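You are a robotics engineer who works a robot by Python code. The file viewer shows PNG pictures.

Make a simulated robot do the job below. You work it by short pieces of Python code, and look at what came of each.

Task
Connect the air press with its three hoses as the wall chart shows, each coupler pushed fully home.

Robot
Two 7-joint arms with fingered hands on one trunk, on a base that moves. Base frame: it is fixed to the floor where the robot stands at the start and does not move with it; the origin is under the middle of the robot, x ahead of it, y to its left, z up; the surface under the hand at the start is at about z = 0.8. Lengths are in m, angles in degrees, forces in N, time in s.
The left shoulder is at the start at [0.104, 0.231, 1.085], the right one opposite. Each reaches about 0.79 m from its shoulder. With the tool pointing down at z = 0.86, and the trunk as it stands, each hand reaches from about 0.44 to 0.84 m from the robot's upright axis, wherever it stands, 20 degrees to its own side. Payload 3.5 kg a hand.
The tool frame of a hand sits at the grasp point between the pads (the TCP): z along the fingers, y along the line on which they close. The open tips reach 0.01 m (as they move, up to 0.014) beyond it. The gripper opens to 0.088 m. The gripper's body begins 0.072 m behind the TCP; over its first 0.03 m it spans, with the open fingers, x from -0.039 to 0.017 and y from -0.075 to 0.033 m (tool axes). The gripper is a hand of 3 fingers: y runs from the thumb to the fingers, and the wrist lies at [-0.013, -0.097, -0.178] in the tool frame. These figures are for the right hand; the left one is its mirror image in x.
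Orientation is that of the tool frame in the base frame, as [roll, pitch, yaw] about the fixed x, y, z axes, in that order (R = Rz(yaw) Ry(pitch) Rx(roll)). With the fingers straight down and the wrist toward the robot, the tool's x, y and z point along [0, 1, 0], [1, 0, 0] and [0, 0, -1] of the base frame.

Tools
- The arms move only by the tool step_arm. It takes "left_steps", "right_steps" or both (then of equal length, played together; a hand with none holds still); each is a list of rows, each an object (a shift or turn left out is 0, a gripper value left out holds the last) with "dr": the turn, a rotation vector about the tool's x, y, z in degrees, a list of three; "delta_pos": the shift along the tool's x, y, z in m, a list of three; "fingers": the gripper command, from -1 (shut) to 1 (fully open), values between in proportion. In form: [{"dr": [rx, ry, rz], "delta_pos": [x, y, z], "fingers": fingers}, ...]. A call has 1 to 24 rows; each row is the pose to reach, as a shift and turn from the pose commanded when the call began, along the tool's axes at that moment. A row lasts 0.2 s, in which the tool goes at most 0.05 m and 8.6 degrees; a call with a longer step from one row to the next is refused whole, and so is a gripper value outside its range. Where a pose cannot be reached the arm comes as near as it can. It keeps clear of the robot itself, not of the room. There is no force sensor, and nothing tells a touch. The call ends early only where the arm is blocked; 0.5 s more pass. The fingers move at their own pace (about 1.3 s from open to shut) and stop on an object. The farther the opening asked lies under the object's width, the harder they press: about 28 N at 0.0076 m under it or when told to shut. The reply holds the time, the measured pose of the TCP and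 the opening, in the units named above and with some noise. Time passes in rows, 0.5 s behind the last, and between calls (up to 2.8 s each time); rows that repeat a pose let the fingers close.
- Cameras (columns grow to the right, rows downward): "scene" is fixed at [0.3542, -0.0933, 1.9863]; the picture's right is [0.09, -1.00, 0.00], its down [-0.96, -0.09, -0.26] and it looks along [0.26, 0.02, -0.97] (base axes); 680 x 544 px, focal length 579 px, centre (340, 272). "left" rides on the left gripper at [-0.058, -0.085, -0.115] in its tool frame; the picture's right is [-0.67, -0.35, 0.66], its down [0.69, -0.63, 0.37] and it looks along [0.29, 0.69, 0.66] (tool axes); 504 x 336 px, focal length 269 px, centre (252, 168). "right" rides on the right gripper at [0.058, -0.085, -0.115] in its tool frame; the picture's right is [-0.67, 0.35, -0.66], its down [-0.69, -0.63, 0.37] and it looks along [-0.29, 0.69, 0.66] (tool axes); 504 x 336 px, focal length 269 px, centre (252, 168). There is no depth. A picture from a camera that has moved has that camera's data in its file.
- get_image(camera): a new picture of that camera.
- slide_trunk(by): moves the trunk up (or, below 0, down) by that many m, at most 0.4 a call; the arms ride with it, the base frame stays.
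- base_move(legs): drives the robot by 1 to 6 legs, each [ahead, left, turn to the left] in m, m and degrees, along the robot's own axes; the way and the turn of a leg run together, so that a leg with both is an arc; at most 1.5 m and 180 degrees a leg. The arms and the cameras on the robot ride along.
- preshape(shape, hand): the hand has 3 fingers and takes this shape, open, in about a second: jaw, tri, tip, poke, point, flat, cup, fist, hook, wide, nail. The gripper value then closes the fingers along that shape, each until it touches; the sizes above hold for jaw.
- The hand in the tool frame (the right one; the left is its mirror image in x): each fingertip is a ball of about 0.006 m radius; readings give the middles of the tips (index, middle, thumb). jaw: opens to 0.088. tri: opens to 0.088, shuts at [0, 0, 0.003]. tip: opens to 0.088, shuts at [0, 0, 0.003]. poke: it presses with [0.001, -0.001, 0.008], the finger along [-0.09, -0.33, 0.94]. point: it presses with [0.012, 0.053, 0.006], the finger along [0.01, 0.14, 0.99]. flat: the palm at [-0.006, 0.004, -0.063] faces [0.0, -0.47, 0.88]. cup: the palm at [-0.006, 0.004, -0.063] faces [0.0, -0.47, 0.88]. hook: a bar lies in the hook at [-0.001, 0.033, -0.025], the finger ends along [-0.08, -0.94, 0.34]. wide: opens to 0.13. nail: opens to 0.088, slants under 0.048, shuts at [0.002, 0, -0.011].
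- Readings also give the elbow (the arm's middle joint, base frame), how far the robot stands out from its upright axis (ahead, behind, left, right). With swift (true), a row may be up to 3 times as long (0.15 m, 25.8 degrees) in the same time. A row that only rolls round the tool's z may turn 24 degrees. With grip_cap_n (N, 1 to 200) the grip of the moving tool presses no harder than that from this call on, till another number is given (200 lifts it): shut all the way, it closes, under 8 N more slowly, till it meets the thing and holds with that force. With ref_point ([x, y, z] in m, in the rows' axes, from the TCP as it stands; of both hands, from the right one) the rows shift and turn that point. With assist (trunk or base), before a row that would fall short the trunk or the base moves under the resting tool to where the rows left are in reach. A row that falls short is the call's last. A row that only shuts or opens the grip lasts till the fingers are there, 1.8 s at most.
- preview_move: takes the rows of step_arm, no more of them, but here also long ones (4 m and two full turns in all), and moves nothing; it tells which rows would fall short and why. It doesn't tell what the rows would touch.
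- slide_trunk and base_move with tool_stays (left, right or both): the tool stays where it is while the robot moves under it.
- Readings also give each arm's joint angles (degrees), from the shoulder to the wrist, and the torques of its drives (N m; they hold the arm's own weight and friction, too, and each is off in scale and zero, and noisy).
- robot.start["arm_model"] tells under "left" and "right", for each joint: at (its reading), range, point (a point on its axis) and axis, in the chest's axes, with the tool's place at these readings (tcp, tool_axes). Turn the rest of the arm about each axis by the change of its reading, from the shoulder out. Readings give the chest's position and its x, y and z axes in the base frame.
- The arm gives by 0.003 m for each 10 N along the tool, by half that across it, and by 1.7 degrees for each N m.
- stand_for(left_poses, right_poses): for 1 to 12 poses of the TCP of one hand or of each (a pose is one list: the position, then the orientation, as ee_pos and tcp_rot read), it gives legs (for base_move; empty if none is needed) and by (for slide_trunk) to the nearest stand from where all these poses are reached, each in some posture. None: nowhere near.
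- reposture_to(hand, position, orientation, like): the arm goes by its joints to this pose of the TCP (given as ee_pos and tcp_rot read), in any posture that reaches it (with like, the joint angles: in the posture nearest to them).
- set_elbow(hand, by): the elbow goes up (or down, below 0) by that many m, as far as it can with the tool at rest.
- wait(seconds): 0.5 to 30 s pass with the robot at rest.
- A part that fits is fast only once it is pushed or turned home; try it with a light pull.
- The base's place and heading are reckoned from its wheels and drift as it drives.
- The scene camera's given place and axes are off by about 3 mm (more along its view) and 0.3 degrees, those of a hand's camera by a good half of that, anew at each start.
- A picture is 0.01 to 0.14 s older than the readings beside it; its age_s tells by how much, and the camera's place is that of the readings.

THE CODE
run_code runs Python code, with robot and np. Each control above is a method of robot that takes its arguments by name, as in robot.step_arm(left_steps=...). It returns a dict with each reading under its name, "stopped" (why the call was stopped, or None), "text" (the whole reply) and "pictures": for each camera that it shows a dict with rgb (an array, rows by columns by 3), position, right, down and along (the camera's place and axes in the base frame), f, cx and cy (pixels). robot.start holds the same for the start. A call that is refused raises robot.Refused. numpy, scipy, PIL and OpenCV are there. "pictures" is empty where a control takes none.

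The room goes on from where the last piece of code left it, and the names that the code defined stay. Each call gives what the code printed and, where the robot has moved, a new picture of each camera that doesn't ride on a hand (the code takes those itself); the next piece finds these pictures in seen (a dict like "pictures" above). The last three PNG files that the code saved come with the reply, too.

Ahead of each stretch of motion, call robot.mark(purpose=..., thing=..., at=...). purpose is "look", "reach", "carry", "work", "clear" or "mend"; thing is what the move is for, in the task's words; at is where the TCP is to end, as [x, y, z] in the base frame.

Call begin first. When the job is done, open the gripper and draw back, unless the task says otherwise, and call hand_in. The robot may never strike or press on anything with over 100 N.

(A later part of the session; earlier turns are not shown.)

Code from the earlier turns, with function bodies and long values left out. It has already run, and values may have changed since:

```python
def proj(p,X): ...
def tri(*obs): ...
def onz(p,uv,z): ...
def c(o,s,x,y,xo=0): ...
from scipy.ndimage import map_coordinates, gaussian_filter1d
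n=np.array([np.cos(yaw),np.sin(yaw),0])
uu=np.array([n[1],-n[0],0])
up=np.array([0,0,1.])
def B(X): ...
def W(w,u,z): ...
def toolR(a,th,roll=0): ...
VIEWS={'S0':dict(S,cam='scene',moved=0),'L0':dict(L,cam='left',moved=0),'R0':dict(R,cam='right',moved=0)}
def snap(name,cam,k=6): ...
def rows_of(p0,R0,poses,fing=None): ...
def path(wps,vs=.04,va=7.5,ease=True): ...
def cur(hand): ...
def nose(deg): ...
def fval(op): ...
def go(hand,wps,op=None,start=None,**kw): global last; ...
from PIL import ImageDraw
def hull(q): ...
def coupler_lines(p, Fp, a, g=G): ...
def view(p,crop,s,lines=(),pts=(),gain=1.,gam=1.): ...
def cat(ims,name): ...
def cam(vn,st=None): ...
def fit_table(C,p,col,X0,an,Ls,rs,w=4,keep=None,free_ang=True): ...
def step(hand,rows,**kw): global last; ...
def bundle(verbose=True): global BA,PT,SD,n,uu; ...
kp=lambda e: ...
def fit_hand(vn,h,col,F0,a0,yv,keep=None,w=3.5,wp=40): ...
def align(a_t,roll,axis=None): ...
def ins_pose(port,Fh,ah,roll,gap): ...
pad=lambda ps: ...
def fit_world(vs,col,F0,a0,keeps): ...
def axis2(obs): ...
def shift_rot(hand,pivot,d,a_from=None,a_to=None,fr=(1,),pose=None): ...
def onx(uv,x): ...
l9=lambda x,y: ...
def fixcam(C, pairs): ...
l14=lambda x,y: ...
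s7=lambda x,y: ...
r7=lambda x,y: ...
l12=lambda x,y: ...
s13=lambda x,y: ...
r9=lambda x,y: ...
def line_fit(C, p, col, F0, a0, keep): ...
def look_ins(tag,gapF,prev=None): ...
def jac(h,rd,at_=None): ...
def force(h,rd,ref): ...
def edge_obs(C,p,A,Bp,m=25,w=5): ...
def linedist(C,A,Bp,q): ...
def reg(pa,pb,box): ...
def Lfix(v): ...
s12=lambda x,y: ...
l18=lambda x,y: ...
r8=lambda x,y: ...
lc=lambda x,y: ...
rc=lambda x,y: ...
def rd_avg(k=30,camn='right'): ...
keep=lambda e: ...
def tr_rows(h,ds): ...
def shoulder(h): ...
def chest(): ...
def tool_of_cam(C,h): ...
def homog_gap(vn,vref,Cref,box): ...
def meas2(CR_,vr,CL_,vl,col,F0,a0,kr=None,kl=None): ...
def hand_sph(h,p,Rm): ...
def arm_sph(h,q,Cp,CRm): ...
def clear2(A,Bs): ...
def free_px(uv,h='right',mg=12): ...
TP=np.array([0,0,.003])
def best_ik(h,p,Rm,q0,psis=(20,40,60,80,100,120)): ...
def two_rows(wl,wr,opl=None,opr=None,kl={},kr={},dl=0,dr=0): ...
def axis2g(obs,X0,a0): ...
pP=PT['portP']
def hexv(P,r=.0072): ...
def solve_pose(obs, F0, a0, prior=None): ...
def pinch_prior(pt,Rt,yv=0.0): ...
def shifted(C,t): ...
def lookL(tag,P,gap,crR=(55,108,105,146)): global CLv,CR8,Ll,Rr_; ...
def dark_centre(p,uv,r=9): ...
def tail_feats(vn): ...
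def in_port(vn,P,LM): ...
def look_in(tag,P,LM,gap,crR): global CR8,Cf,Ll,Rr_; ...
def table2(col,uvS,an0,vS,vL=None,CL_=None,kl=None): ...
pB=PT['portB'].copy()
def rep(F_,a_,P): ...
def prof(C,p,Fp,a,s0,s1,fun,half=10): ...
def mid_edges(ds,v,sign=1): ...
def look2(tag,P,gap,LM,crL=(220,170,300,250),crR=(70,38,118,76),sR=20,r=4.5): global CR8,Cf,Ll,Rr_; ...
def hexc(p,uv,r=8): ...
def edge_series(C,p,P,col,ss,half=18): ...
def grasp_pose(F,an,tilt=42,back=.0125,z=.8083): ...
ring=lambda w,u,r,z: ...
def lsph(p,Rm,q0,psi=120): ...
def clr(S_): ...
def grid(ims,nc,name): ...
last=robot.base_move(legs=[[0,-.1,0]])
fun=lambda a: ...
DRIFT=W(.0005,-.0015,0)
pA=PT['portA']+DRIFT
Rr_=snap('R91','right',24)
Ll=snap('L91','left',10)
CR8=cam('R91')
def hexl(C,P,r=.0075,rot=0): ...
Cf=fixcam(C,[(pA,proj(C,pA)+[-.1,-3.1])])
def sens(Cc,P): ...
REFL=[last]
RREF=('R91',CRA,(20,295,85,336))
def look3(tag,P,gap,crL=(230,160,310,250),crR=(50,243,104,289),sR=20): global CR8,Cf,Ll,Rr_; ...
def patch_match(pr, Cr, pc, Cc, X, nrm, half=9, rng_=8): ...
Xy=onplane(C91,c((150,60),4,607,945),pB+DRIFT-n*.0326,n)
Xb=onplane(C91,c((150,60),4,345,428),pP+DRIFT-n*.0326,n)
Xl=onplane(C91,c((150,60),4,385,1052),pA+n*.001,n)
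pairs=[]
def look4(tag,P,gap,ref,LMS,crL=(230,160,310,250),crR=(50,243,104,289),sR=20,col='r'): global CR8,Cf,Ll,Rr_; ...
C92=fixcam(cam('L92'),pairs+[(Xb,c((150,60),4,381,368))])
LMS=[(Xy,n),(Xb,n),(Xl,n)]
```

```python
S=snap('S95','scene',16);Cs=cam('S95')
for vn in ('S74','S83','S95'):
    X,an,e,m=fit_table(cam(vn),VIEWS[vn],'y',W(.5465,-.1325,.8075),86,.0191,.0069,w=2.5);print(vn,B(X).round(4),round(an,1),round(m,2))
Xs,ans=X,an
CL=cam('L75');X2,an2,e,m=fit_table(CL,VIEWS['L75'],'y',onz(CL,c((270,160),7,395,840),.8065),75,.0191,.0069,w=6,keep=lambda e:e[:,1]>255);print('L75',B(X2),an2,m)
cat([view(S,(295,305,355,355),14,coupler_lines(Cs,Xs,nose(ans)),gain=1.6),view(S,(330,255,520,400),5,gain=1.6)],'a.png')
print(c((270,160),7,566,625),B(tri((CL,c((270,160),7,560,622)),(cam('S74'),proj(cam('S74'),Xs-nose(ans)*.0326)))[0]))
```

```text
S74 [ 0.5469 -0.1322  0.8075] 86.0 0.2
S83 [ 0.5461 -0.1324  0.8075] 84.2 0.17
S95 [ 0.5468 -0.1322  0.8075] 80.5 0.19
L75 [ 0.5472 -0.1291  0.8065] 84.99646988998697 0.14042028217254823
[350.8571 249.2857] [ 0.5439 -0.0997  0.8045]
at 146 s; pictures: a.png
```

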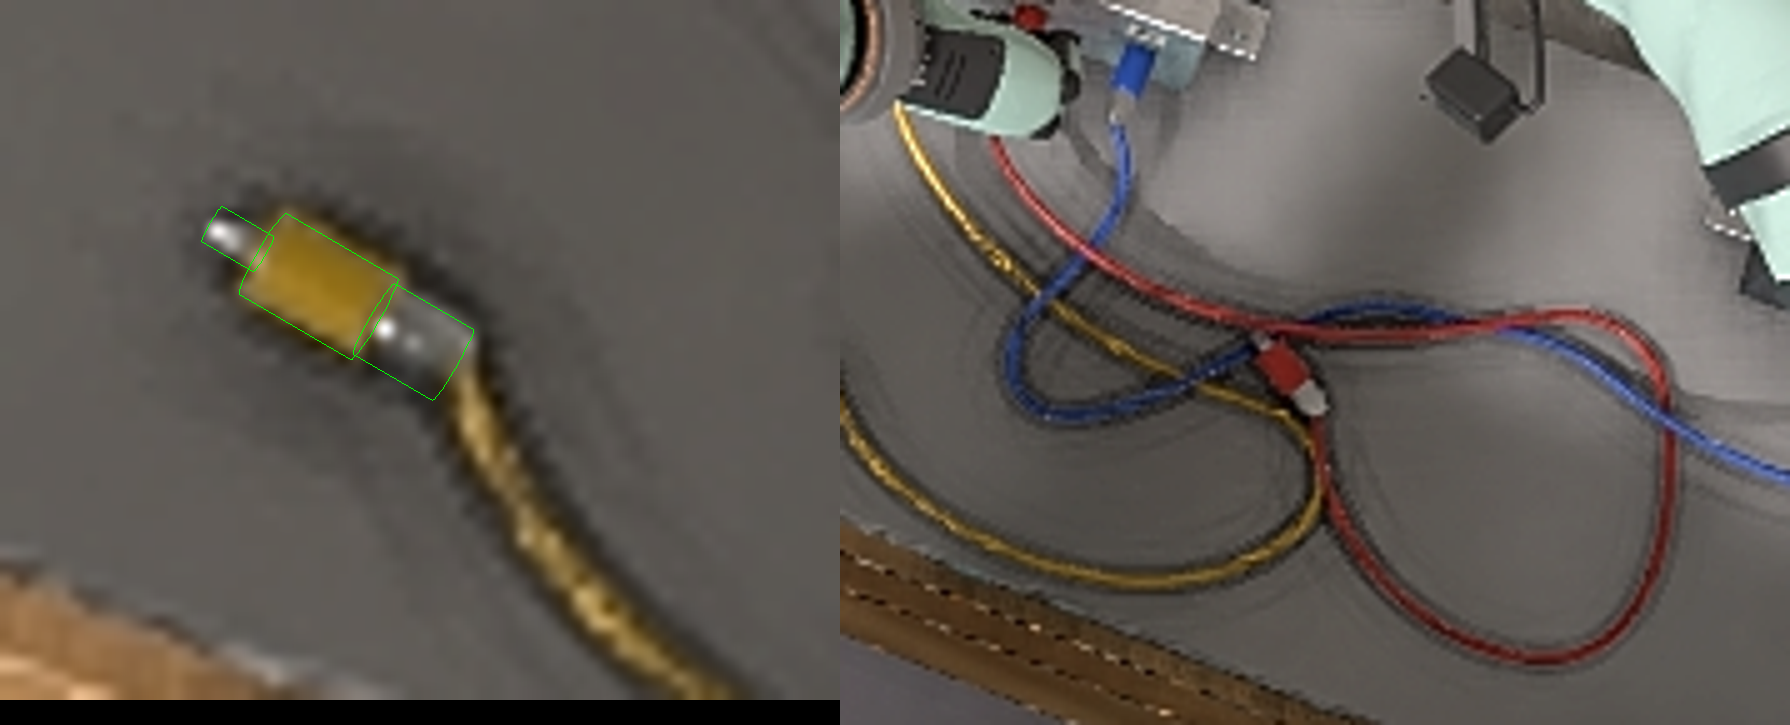

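```python
pt,Rt=cur('left')
robot.mark(purpose='clear',thing='red hose coupler in valve A',at=[float(v) for v in pt+W(-.008,0,.03)])
rows=tr_rows('left',[(.004,0,0),(.004,0,0),(.001,0,.003)])
for r_ in rows:r_['fingers']=fval(.026)
step('left',rows)
look4('96',pA,.000,('L92',C92),LMS);import shutil;shutil.copy('a.png','b.png')
Fy2n=W(.5470,-.1325,.807);pg,Rg=grasp_pose(Fy2n,83,tilt=41,back=.0128)
robot.mark(purpose='reach',thing='yellow hose coupler for press UP',at=[float(v) for v in pg])
p0,R0_=cur('left')
go('left',[(p0+W(-.008,0,.03),R0_),(W(.61,-.095,.885),toolR(nose(38),38)),(pg+W(.006,.002,.045),toolR(nose(76),41)),(pg+up*.024,Rg)],op=.023,vs=.03)
p=snap('L97','left',16);C=cam('L97');Rr_=snap('R97','right',24)
X,an,e,m=fit_table(C,p,'y',Fy2n,83,.0191,.0069,w=6);print(B(X),an,m)
CR8=shifted(RREF[1],reg(VIEWS[RREF[0]],Rr_,RREF[2]))
cat([view(p,(0,0,504,336),2,coupler_lines(C,X,nose(an)),pts=[proj(C,PT[k]) for k in('pressUP','pressDN')],gain=1.8),view(Rr_,(10,200,125,336),7,coupler_lines(CR8,pA,n),gain=2)],'a.png')
```

```text
t 146.6 stopped None left B [ 0.6951 -0.0741  0.8445] rot [179.7, -33.0, -16.3] open 0.0215 
 tips [[0.0001, 0.0182, 0.0035], [0.0067, -0.0017, -0.0484], [0.001, -0.0181, 0.0022]] 
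 q [113.6, 55.2, -112.8, 106.0, 60.7, -13.9, 6.1] elbow [ 0.484 -0.38   1.157] tq [9.89, 3.25, 4.64, -0.92, 0.17, 0.17, -0.22] chest [0.1657, -0.0313, 1.0695]
lm 0.99 [-1.71 -4.76]
lm 0.97 [-0.24 -1.48]
lm 0.933 [-0.73 -4.96]
cam fix mm [ 0.1  1.1 -1.9] [-0.04  0.01 -0.02] res [-0.1 -0.1  0.  -0.2  0.1  0.2]
reg [-0.01  0.43] tcp-port [-0.0157  0.0005  0.0055]
[-1.38 -0.98 -1.01]
t 150.4 stopped None left B [ 0.5468 -0.117   0.8332] rot [-179.6, -41.1, 67.0] open 0.0228 
 tips [[0.0001, 0.0182, 0.0035], [0.0073, -0.0031, -0.0406], [-0.0001, -0.018, 0.0033]] 
 q [123.2, 26.0, -112.7, 124.9, 106.8, -120.9, 146.2] elbow [ 0.511 -0.223  1.169] tq [8.24, 3.87, 3.32, -0.27, -0.01, -0.45, -0.12] chest [0.1653, -0.032, 1.0666]
[ 0.5488 -0.131   0.807 ] 82.09375216190384 0.20969111108909605
at 150 s; pictures: scene, b.png, a.png
```

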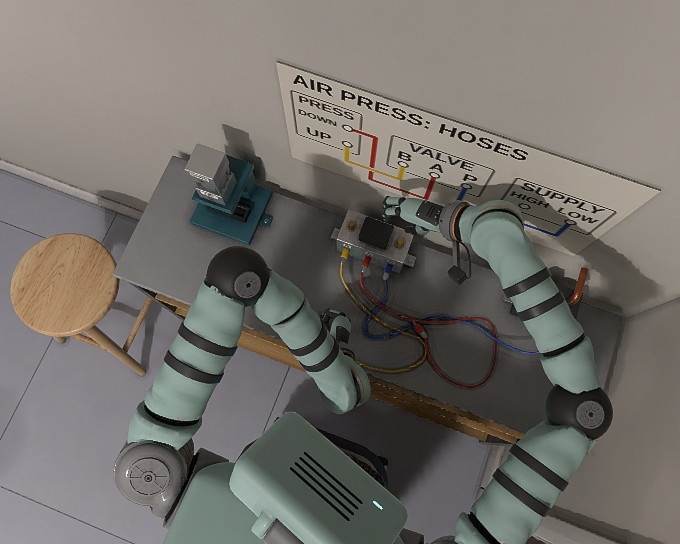

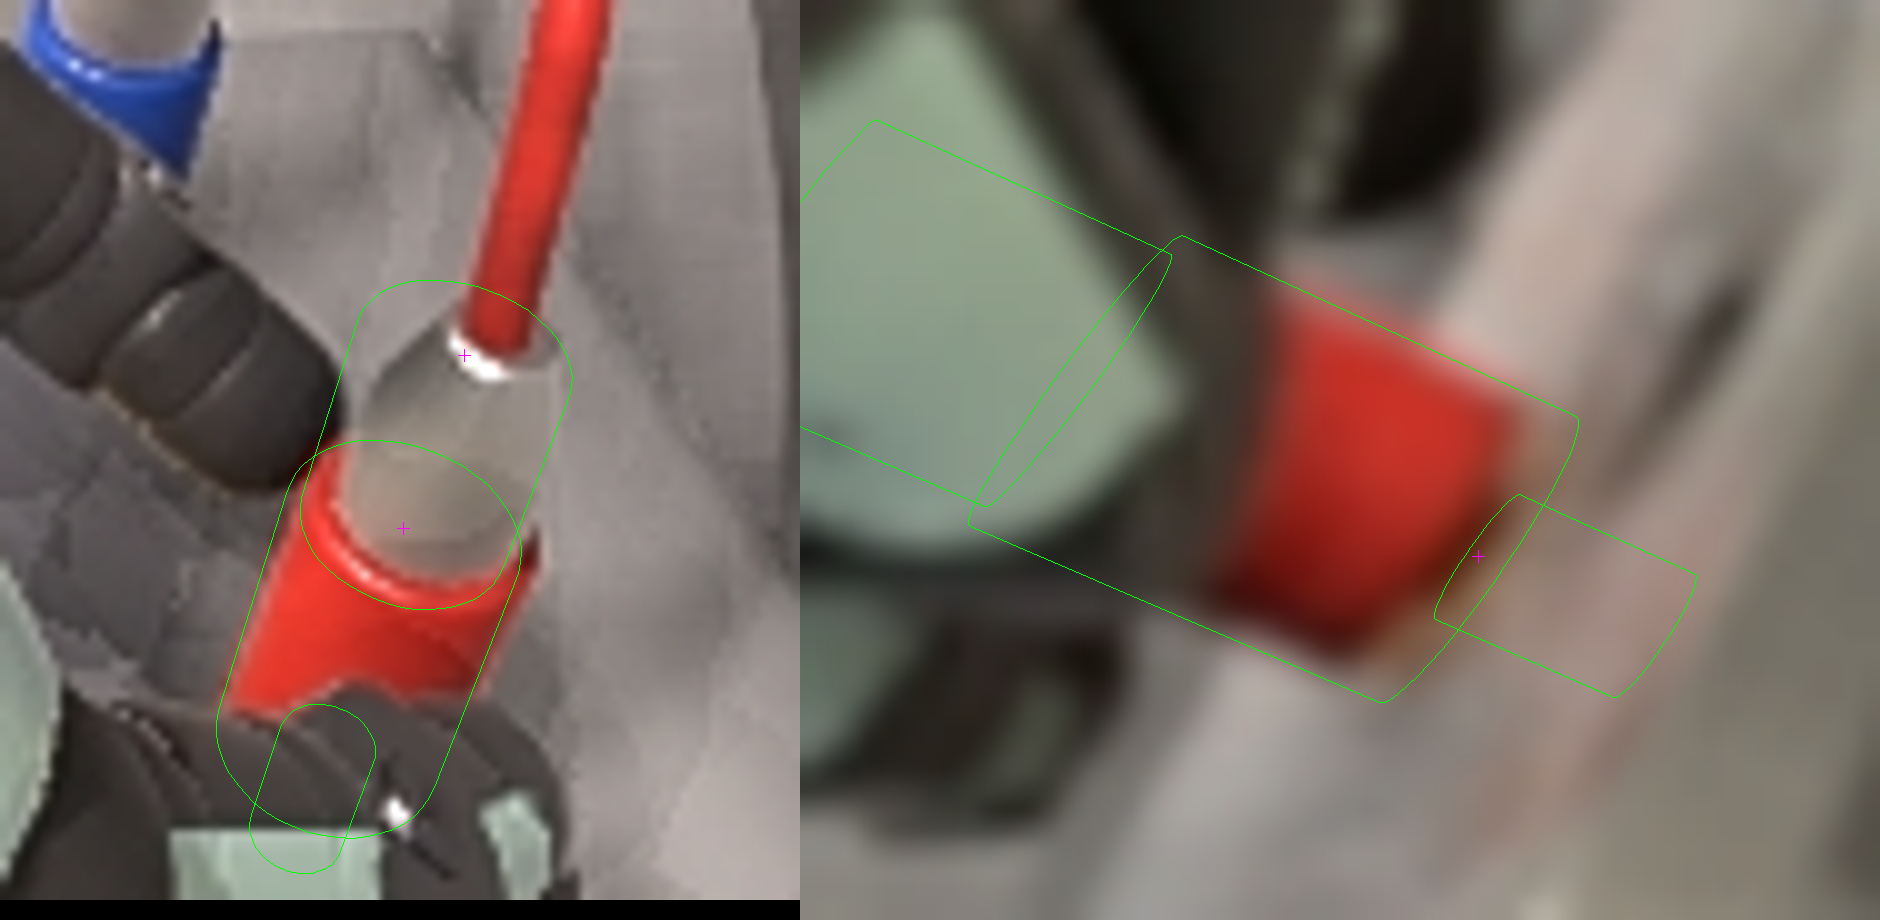

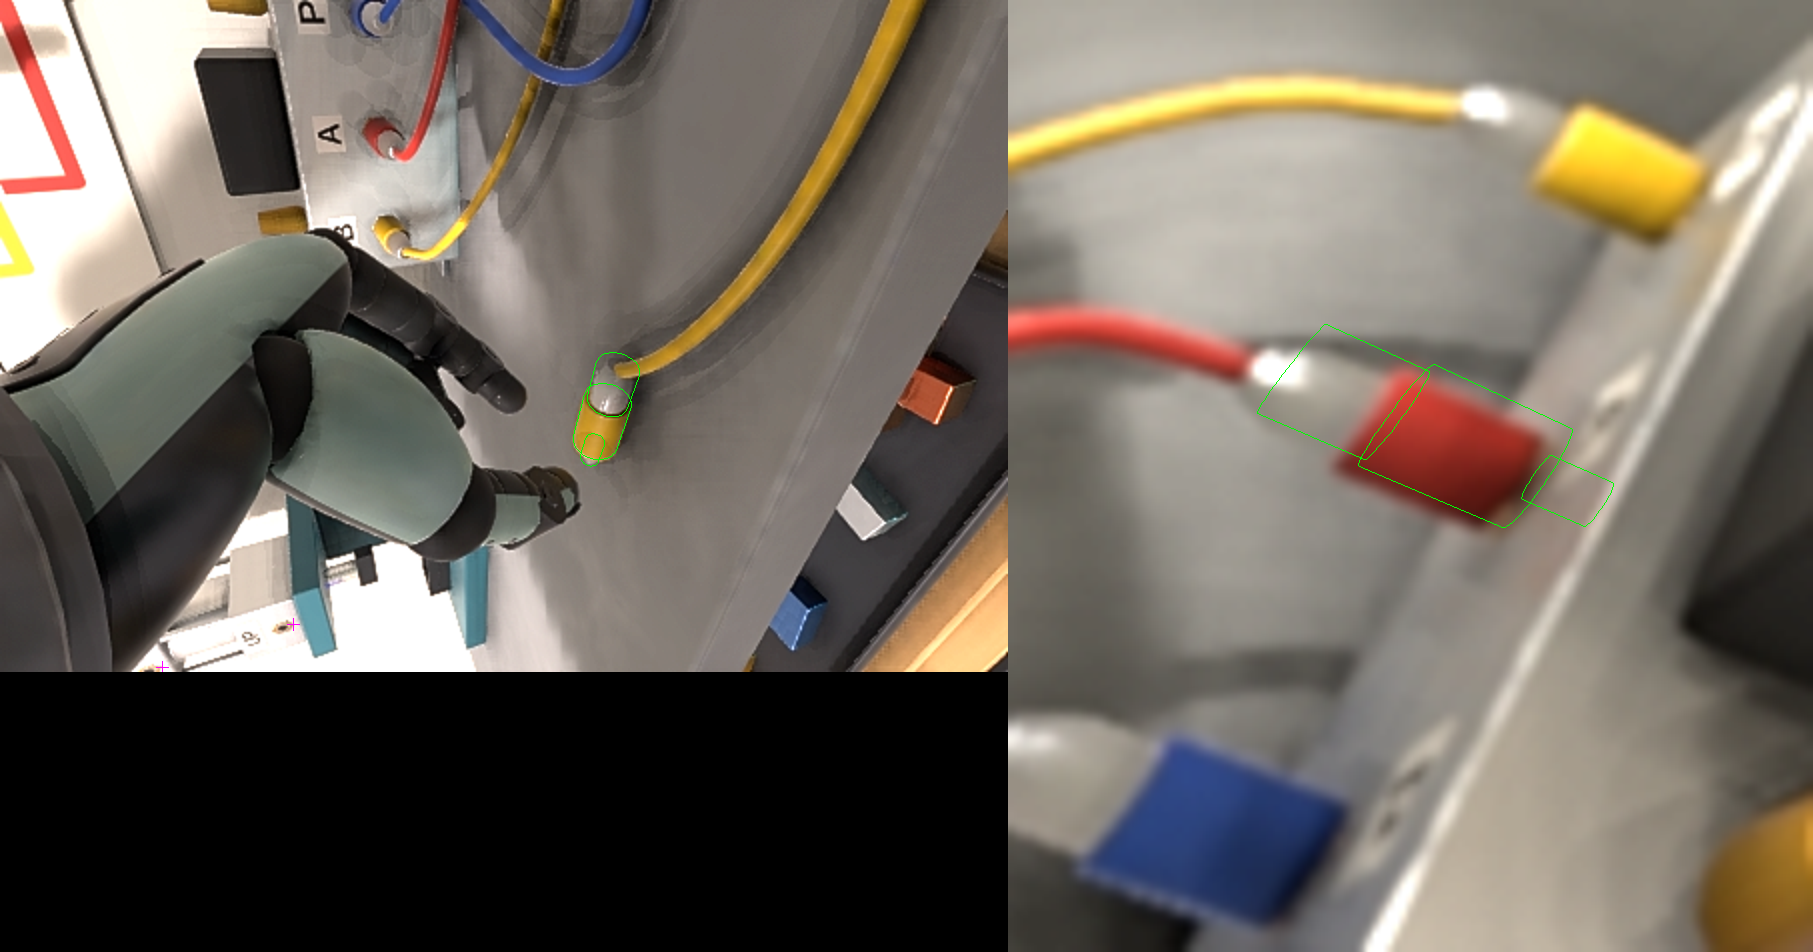

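```python
for box in [(20,295,85,336),(100,270,180,330),(75,205,125,240),(120,60,230,170)]:
    print(box,[reg(VIEWS['R91'],VIEWS[k],box).round(2).tolist() for k in ('R94','R95','R96','R97')])
def along(C,p,P,fun,s0=-.026,s1=.008,off=(-3,0,3)):
    ss=np.arange(s0,s1,.0002);q=proj(C,P+np.outer(ss,n));im=fun(p['rgb'].astype(float));out=[]
    for o in off:
        q=proj(C,P+uu*o*.001+np.outer(ss,n));out.append(map_coordinates(im,[q[:,1]-.5,q[:,0]-.5],order=3))
    return ss*1e3,np.mean(out,0)
def ends(ss,v):
    hi=np.median(v[(ss>-14)&(ss<-6)]);lo1=np.median(v[ss>4]);lo0=np.median(v[ss<-23.5]);i=np.argmin(abs(ss+10))
    hf=np.median(v[(ss>-7)&(ss<-4)]);j=i
    while v[j]>(hf+lo1)/2:j+=1
    k=i
    while k>0 and v[k]>(hi+lo0)/2:k-=1
    return round(ss[k],1),round(ss[j],1)
CR8=shifted(RREF[1],reg(VIEWS['R91'],Rr_,(100,270,180,330)))
for nm,P,fun in (('B',pB+DRIFT,lambda a:(a[...,0]-a[...,2])/(a.sum(2)+20)),('A',pA,lambda a:(a[...,0]-a[...,1])/(a.sum(2)+20)),('P',pP+DRIFT,lambda a:(a[...,2]-a[...,0])/(a.sum(2)+20))):
    print(nm,ends(*along(CR8,Rr_,P,fun)))
view(Rr_,(15,205,125,336),9,coupler_lines(CR8,pA,n)[:1]+coupler_lines(CR8,pB+DRIFT,n)[:1]+coupler_lines(CR8,pP+DRIFT,n)[:1],gain=2.2).save('a.png')
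view(VIEWS['L97'],(160,0,230,140),10,gain=1.6).save('b.png')
```

```text
(20, 295, 85, 336) [[1.75, 1.5], [-1.5, -0.52], [-0.01, 0.43], [1.68, -2.26]]
(100, 270, 180, 330) [[0.95, 1.45], [-0.85, -0.73], [0.06, 0.15], [-0.55, -0.64]]
(75, 205, 125, 240) [[-9.51, 8.42], [-1.38, -1.67], [0.03, -0.65], [0.2, -0.33]]
(120, 60, 230, 170) [[0.54, 1.12], [-0.22, -0.63], [0.06, 0.14], [-0.13, -0.35]]
B (np.float64(-19.8), np.float64(1.0))
A (np.float64(-20.8), np.float64(-0.4))
P (np.float64(-19.4), np.float64(0.6))
at 150 s; pictures: a.png, b.png
```

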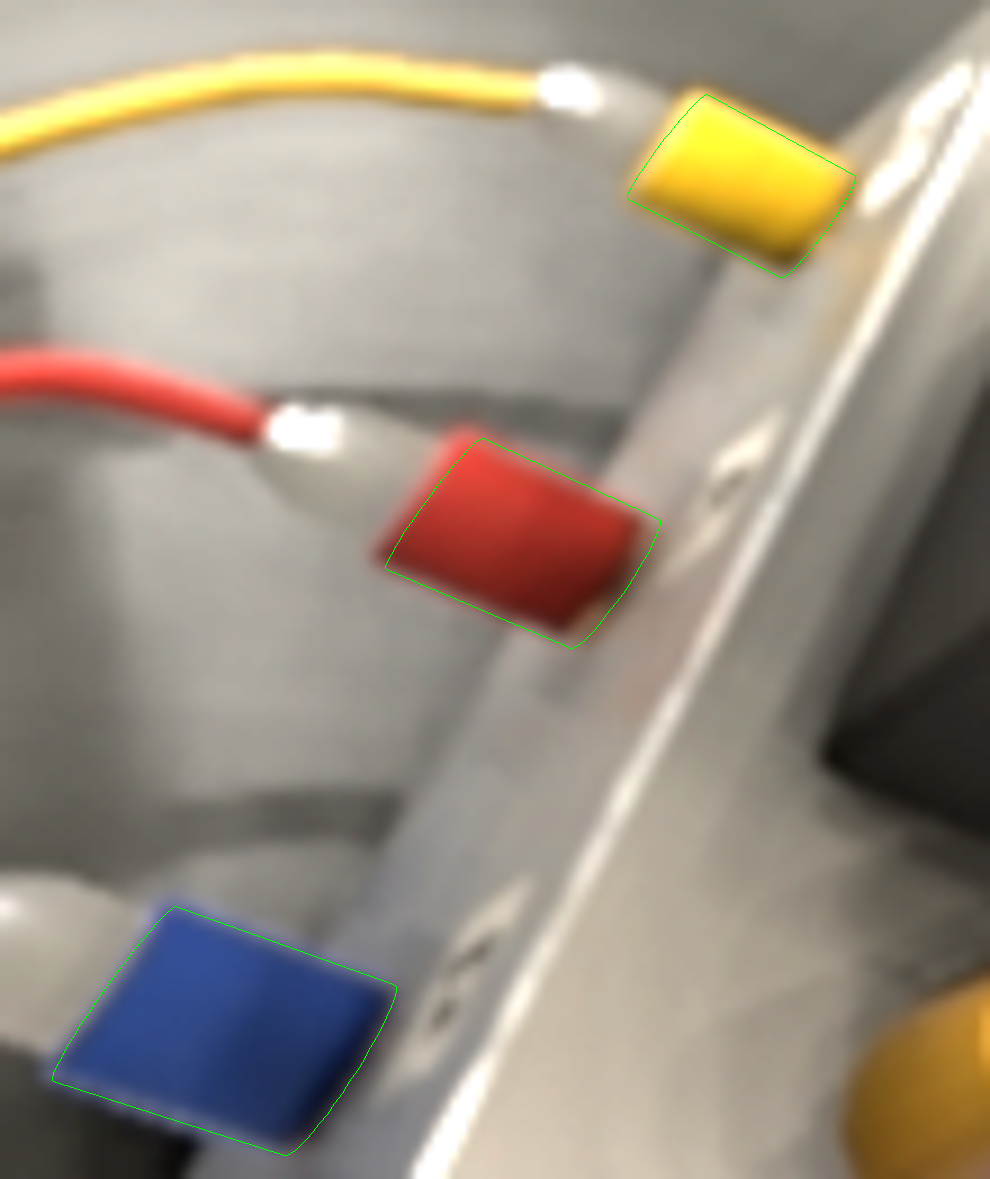

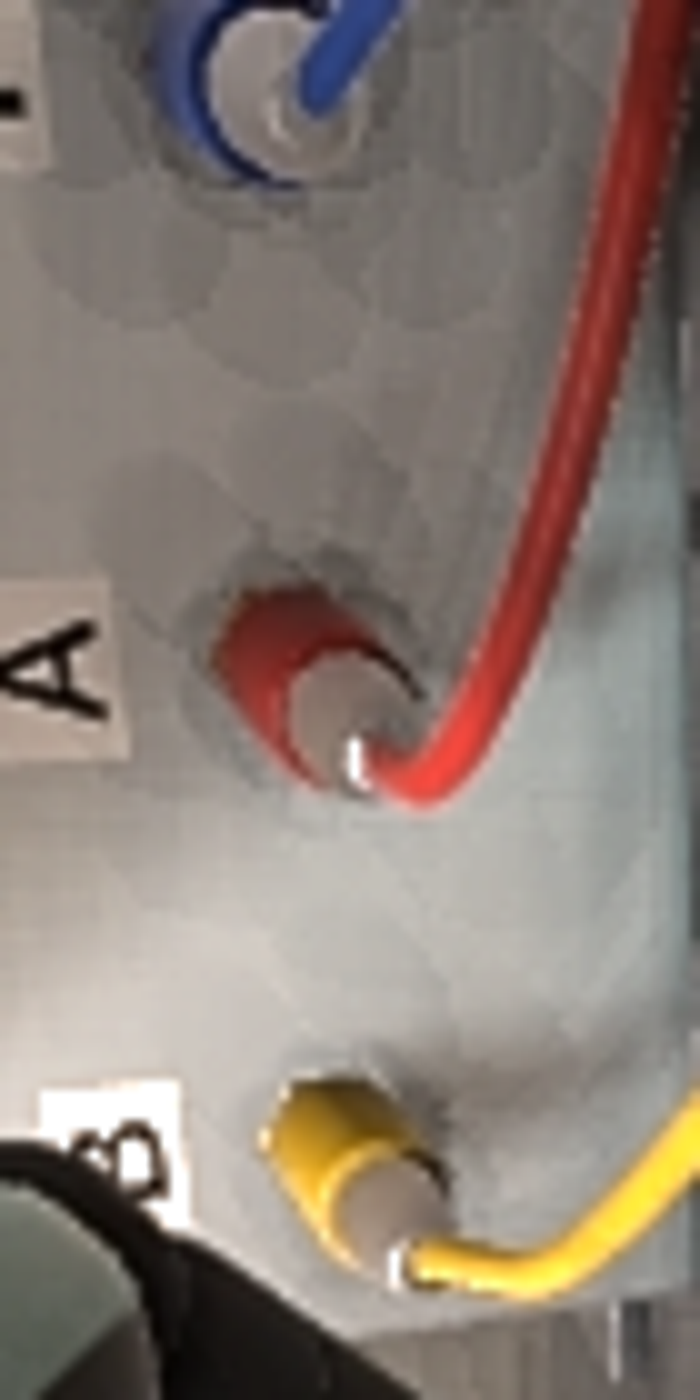

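```python
sel=[]
for k in VIEWS:
    if VIEWS[k].get('cam') in('left','right'):
        Cc=cam(k);d=PT['pressUP']-Cc['position'];uv=proj(Cc,PT['pressUP'])
        if d@Cc['along']>0 and 5<uv[0]<499 and 5<uv[1]<333 and (d/np.linalg.norm(d))@n>.3 and np.linalg.norm(d)<.7 and (free_px(uv,VIEWS[k]['cam'],0) or uv[1]>300): sel.append(k);print(k,uv.round(0),round(np.linalg.norm(d),2),B(d/np.linalg.norm(d)).round(2))
ims=[]
for k in sel[-10:]:
    Cc=cam(k);uv=proj(Cc,PT['pressUP']+up*.02).round().astype(int)
    im=view(VIEWS[k],(uv[0]-32,uv[1]-32,uv[0]+32,uv[1]+32),6,pts=[proj(Cc,PT['pressUP']),proj(Cc,PT['pressDN'])],gain=1.1);ImageDraw.Draw(im).text((5,5),k+str(uv-32),fill=(255,255,0));ims.append(im)
grid(ims,5,'a.png')
```

```text
L0 [281. 184.] 0.51 [ 0.52 -0.41 -0.75]
L76 [132. 318.] 0.45 [ 0.41 -0.89  0.18]
L77 [132. 319.] 0.45 [ 0.41 -0.89  0.18]
L97 [147. 312.] 0.46 [ 0.52 -0.84  0.12]
at 150 s; pictures: a.png
```

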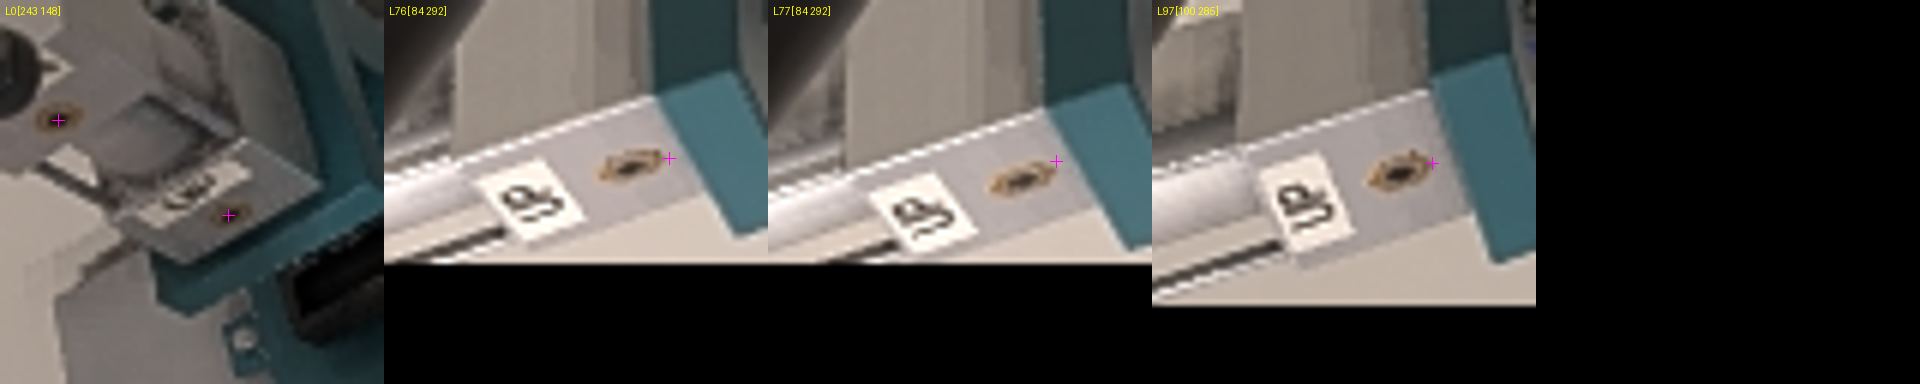

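```python
oUP=[(cam('L0'),c((243,148),6,230,215)),(cam('L76'),c((84,292),6,632,167,384)),(cam('L77'),c((84,292),6,1023,180,768)),(cam('L97'),c((100,286),6,1400,173,1152))]
X,r_=tri(*oUP);print('UP',B(X).round(4),r_);UP0=X
cat([view(VIEWS['L0'],(235,135,325,235),9,gain=1.8),view(VIEWS['R97'],(160,5,270,115),9,pts=[proj(cam('R97'),UP0)],gain=1.5)],'a.png')
cat([view(VIEWS['R85'],(150,20,270,150),8,pts=[proj(cam('R85'),UP0)],gain=1.5),view(VIEWS['L97'],(60,240,180,336),8,gain=1.1)],'b.png')
```

```text
UP [ 0.6829 -0.3942  0.9428] [array([-0. , -0.7]), array([0.5, 1.5]), array([-0.1, -0.2]), array([ 0.1, -0.4])]
at 150 s; pictures: a.png, b.png
```

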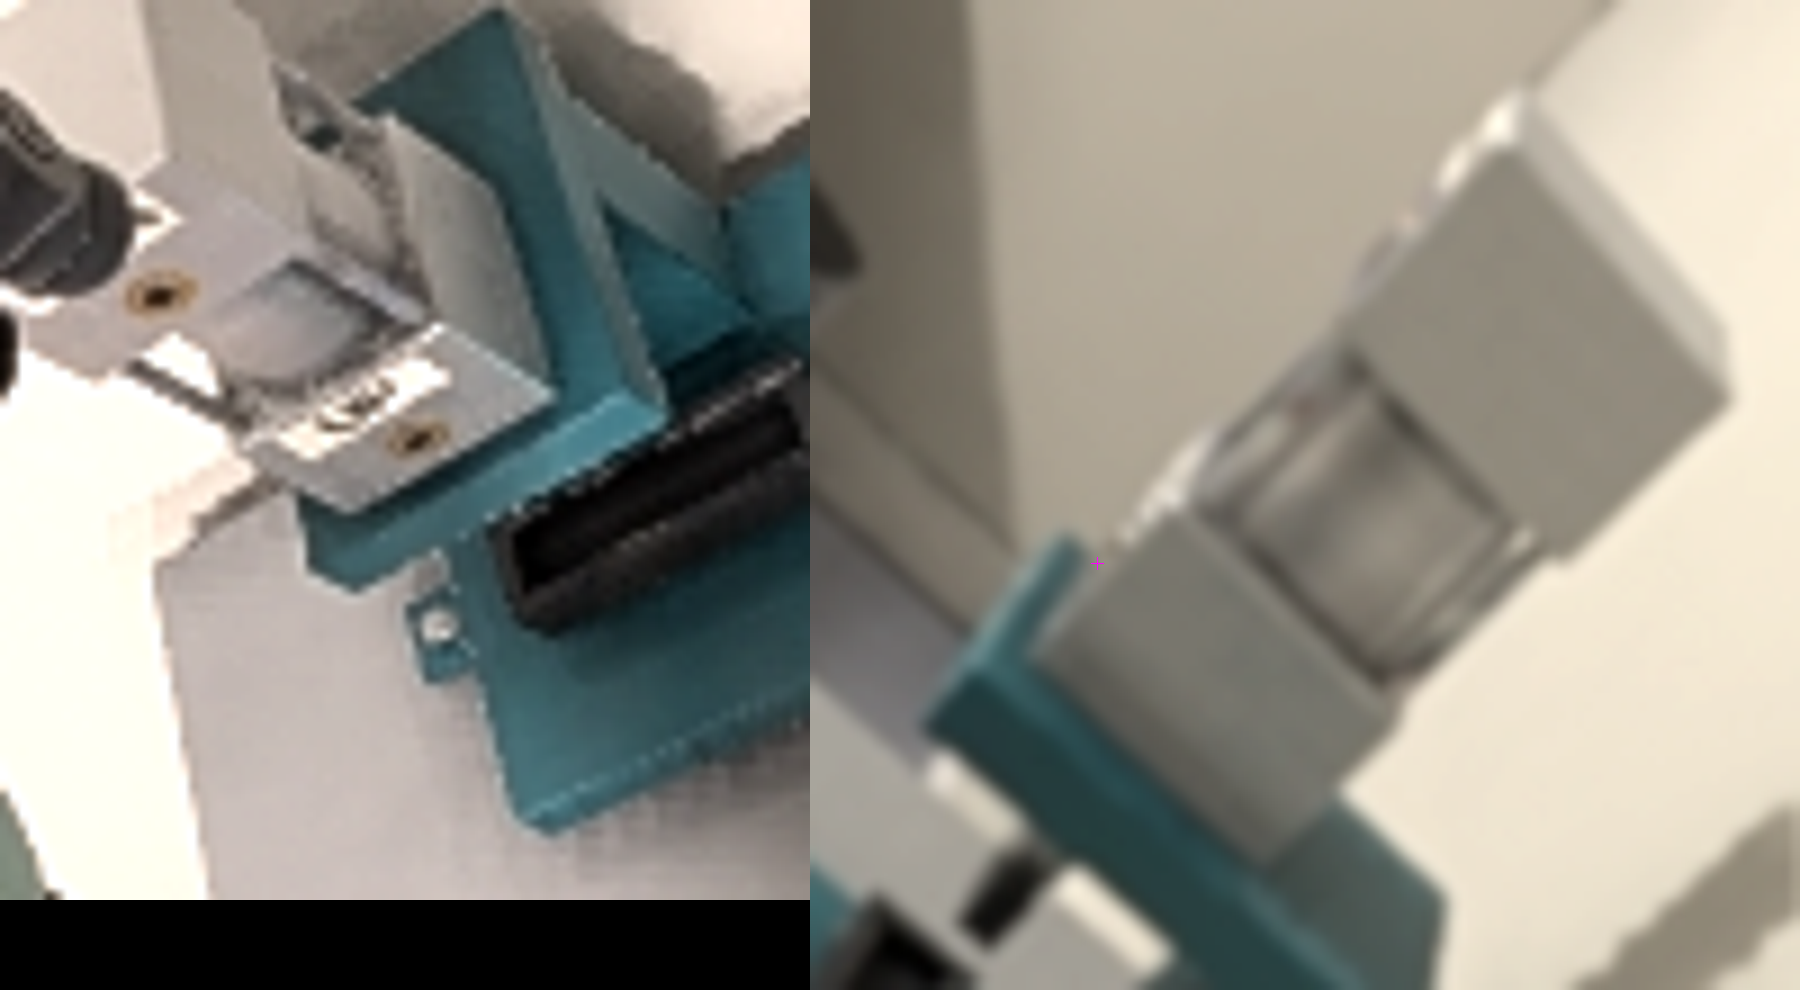

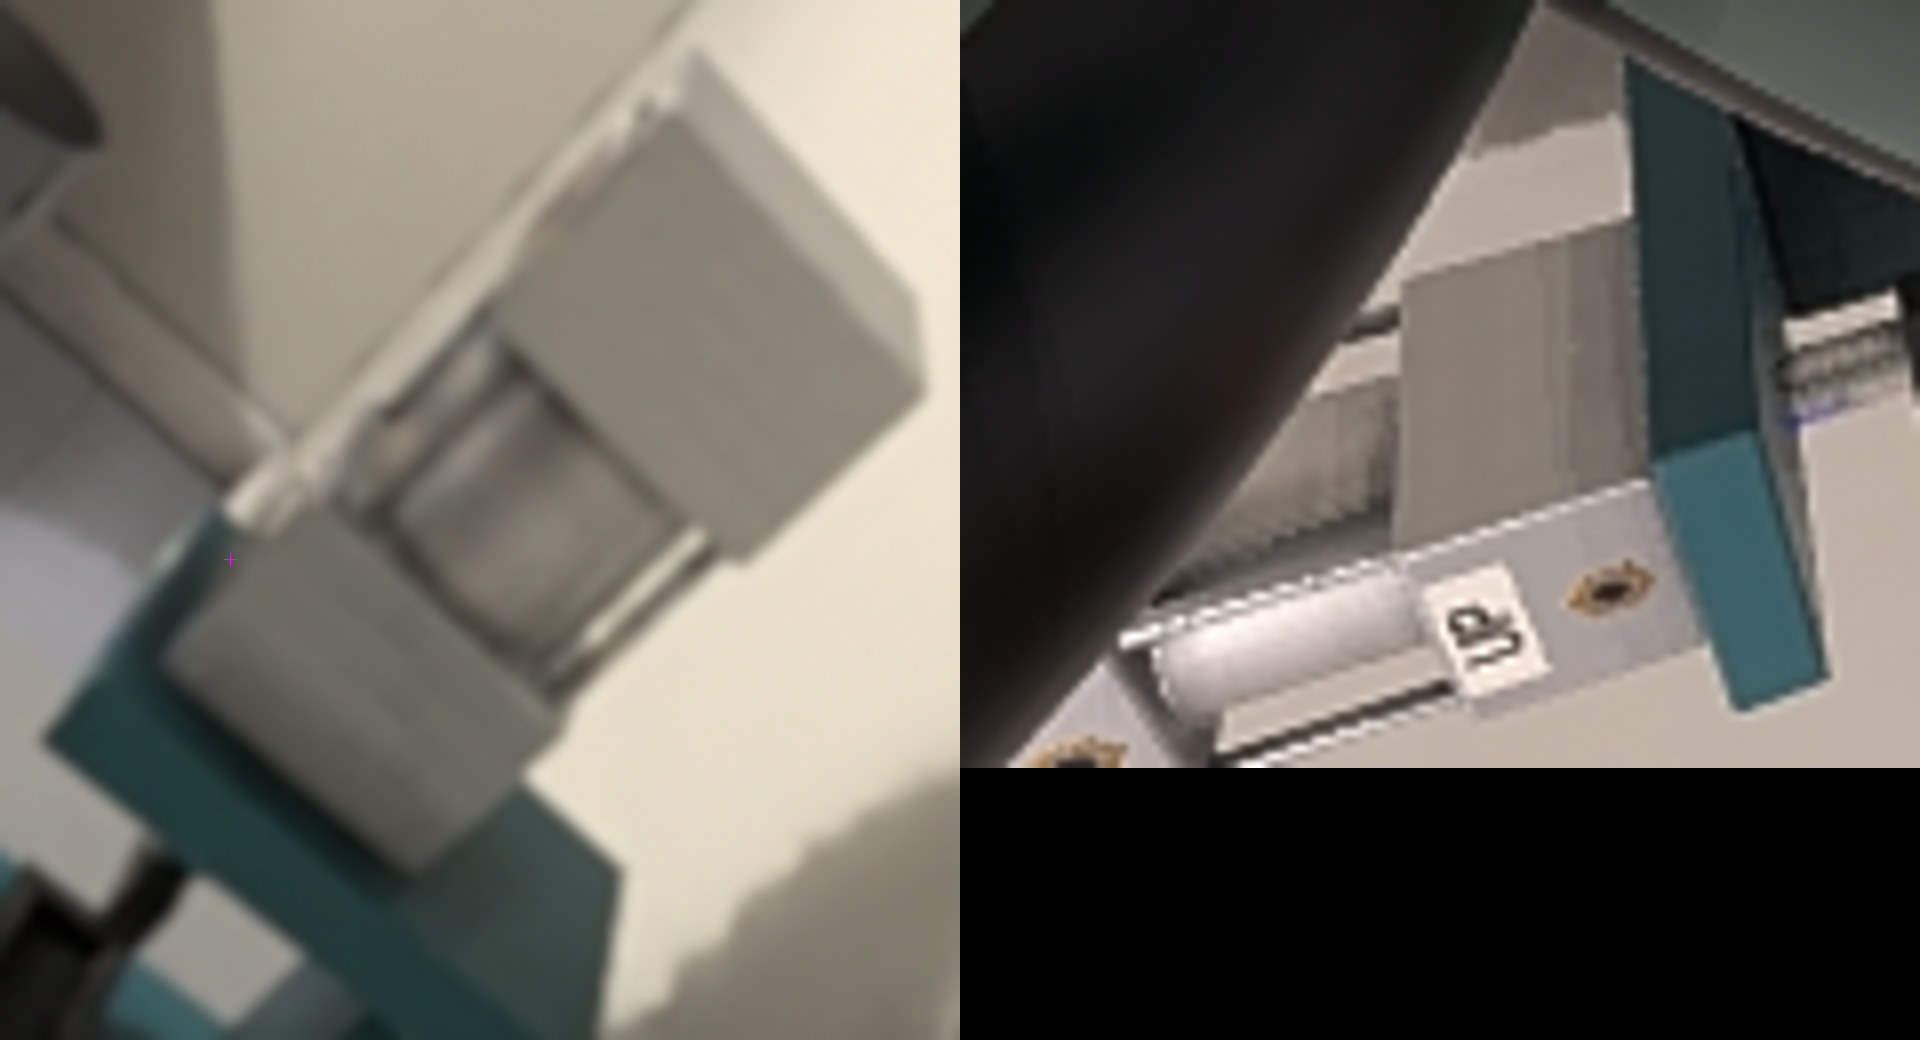

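```python
Fy2n=W(.5483,-.1322,.807);pg,Rg=grasp_pose(Fy2n,82.5,tilt=41,back=.0147,z=.808)
pt,Rt=tool_of_cam(cam('L97'),'left');p0,R0_=cur('left');pm=(pt+p0)/2;print(B(pt),B(p0),B(pg))
ps=path([(pm,R0_),(pg,Rg)],vs=.012)
step('left',rows_of(pm,R0_,ps))
p=snap('L98','left',12);C=cam('L98');print(B(tool_of_cam(C,'left')[0]))
cat([view(p,(220,140,340,260),8,gain=2),view(VIEWS['L76'],(220,140,340,260),8,gain=2)],'a.png')
```

```text
[ 0.5474 -0.1183  0.8339] [ 0.5468 -0.117   0.8332] [ 0.5461 -0.1157  0.808 ]
t 151.5 stopped None left B [ 0.5456 -0.1157  0.8089] rot [-179.8, -41.1, 67.1] open 0.0225 
 tips [[0.0001, 0.0182, 0.0035], [0.0073, -0.0031, -0.0406], [-0.0001, -0.018, 0.0033]] 
 q [119.6, 23.6, -114.1, 122.7, 104.3, -121.5, 148.0] elbow [ 0.517 -0.217  1.145] tq [7.68, 4.12, 3.72, 0.09, -0.01, -0.07, -0.11] chest [0.1649, -0.0321, 1.067]
[ 0.5459 -0.1159  0.8095]
at 151 s; pictures: scene, a.png
```

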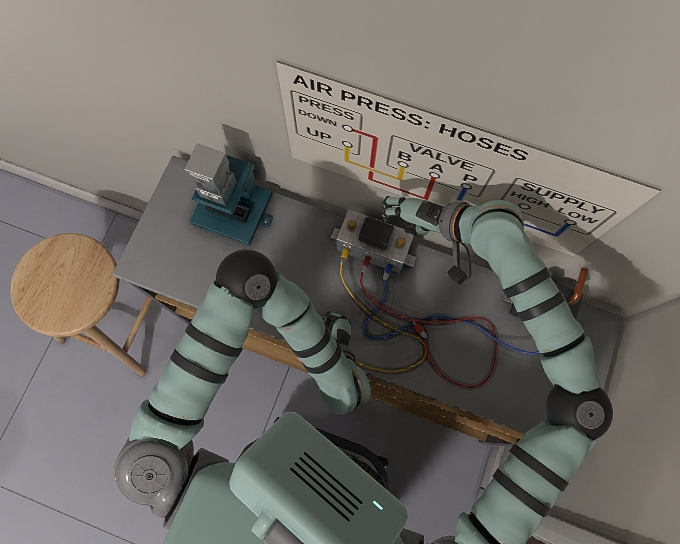

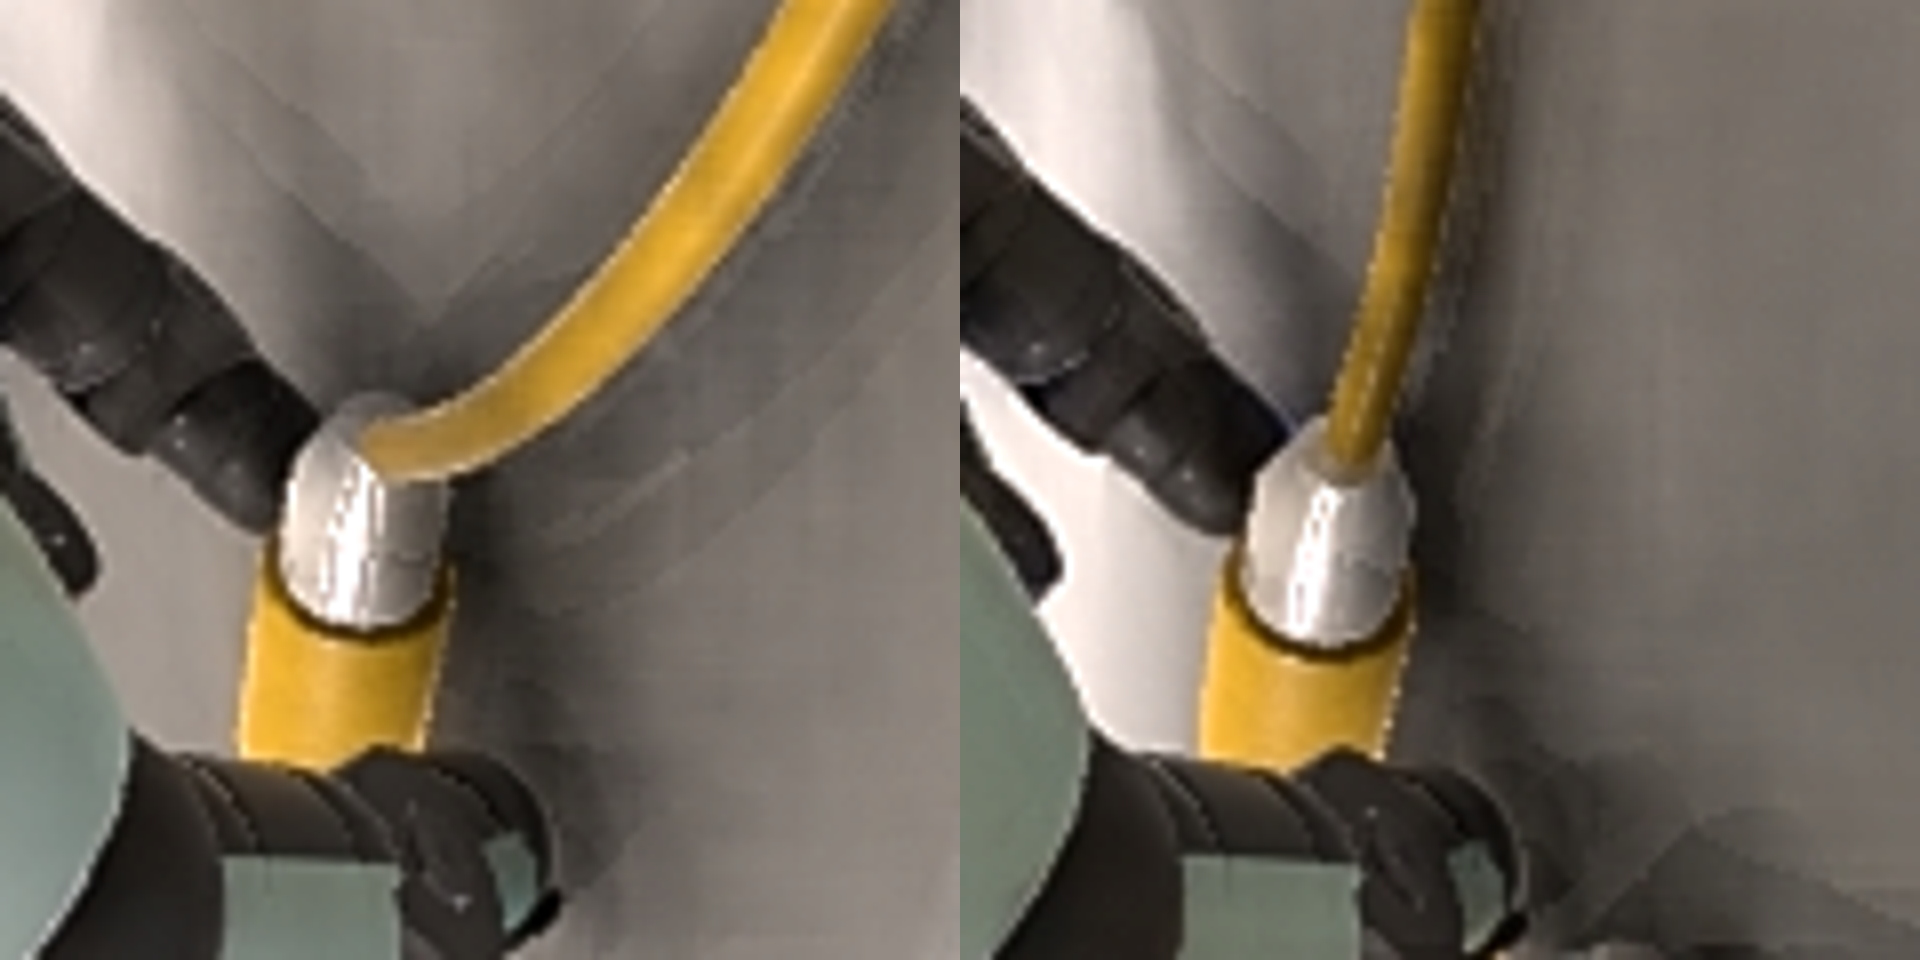

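```python
for vn,uvr in (('L98',c((220,140),8,362,553)),('L76',c((220,140),8,1328,577,960)),('L89',c((220,140),8,375,568))):
    C=cam(vn);pt,Rt=tool_of_cam(C,'left');a_=Rt@np.array([np.cos(np.radians(40)),0,np.sin(np.radians(40))]);a_[2]=0;a_/=np.linalg.norm(a_);Y_=np.cross(a_,up)
    print(vn,'tcp',B(pt).round(4))
    for dz in (-.0035,-.003,-.0025,-.002):
        X=onz(C,uvr,pt[2]+dz);pin=pt+Rt@TP;print('  axis-tcp z',dz,'pinch behind front',round(19.1+(X-pin)@a_*1e3,1),'side',round((X-pin)@Y_*1e3,1))
Ss=snap('S98','scene',10);view(Ss,(295,300,365,360),14,[coupler_lines(cam('S98'),W(.5468,-.1322,.807),nose(83))[0]],pts=[proj(cam('S98'),cur('left')[0]+cur('left')[1]@np.array(t)) for t in last['left_fingertips']],gain=1.6).save('a.png')
```

```text
L98 tcp [ 0.5459 -0.1159  0.8095]
  axis-tcp z -0.0035 pinch behind front 12.9 side 1.7
  axis-tcp z -0.003 pinch behind front 11.8 side 0.8
  axis-tcp z -0.0025 pinch behind front 10.6 side -0.1
  axis-tcp z -0.002 pinch behind front 9.5 side -0.9
L76 tcp [ 0.5863 -0.1145  0.8095]
  axis-tcp z -0.0035 pinch behind front 13.8 side 0.1
  axis-tcp z -0.003 pinch behind front 12.6 side -0.7
  axis-tcp z -0.0025 pinch behind front 11.4 side -1.6
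  axis-tcp z -0.002 pinch behind front 10.2 side -2.5
L89 tcp [0.673  0.089  0.8085]
  axis-tcp z -0.0035 pinch behind front 12.4 side -0.2
  axis-tcp z -0.003 pinch behind front 11.3 side -1.0
  axis-tcp z -0.0025 pinch behind front 10.3 side -1.8
  axis-tcp z -0.002 pinch behind front 9.2 side -2.6
at 151 s; pictures: a.png
```

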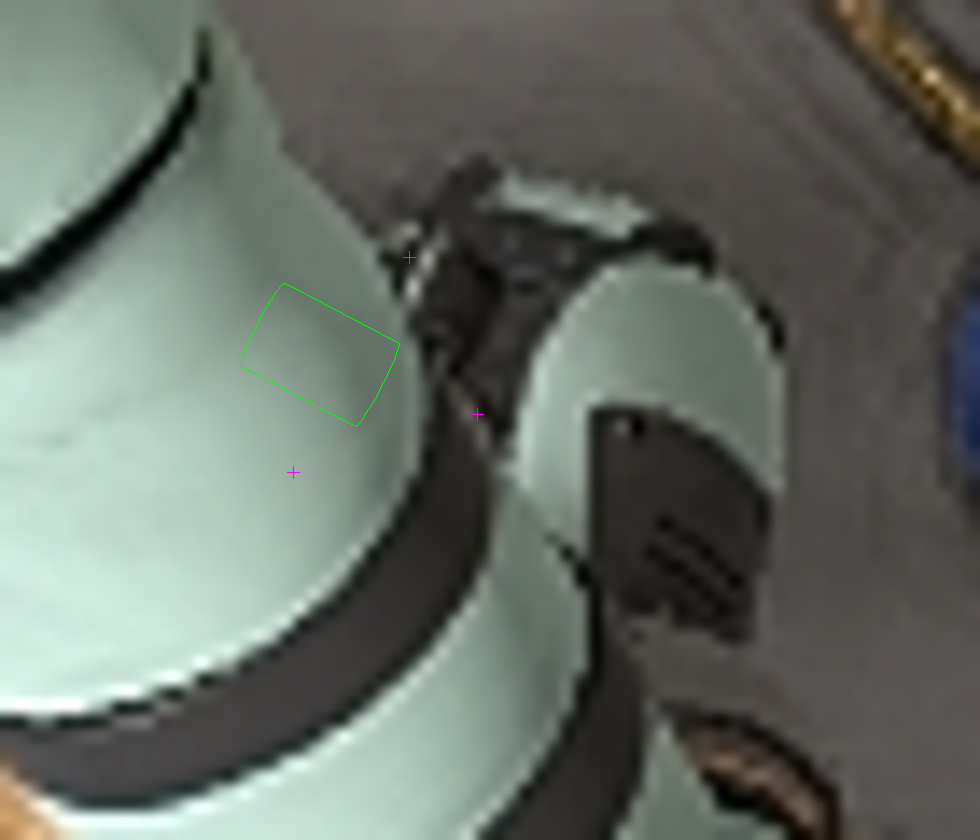

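```python
p0,R0_=cur('left');a=nose(82.5);Y=np.cross(a,up)
rows=rows_of(p0,R0_,[(p0-a*.0027+Y*.0005-up*.0003,R0_),(p0-a*.0027+Y*.0005-up*.0013,R0_)])
rows+=[dict(rows[-1],fingers=-1) for _ in range(3)]
step('left',rows,grip_cap_n=5)
p=snap('L99','left',12);C=cam('L99');print(B(tool_of_cam(C,'left')[0]))
cat([view(p,(220,140,340,260),8,gain=2),view(VIEWS['L77'],(220,140,340,260),8,gain=2)],'a.png')
```

```text
t 153.0 stopped None left B [ 0.5455 -0.1121  0.8094] rot [179.8, -41.2, 67.3] open 0.0043 
 tips [[0.0004, 0.0134, 0.0052], [0.0073, -0.0031, -0.0406], [0.0008, -0.0104, 0.003]] 
 q [119.7, 23.0, -113.9, 122.0, 104.5, -121.6, 147.9] elbow [ 0.515 -0.213  1.145] tq [6.52, 2.55, 3.26, 0.73, 0.67, 0.77, -0.04] chest [0.1655, -0.0326, 1.0667]
[ 0.5469 -0.1122  0.8097]
at 153 s; pictures: scene, a.png
```

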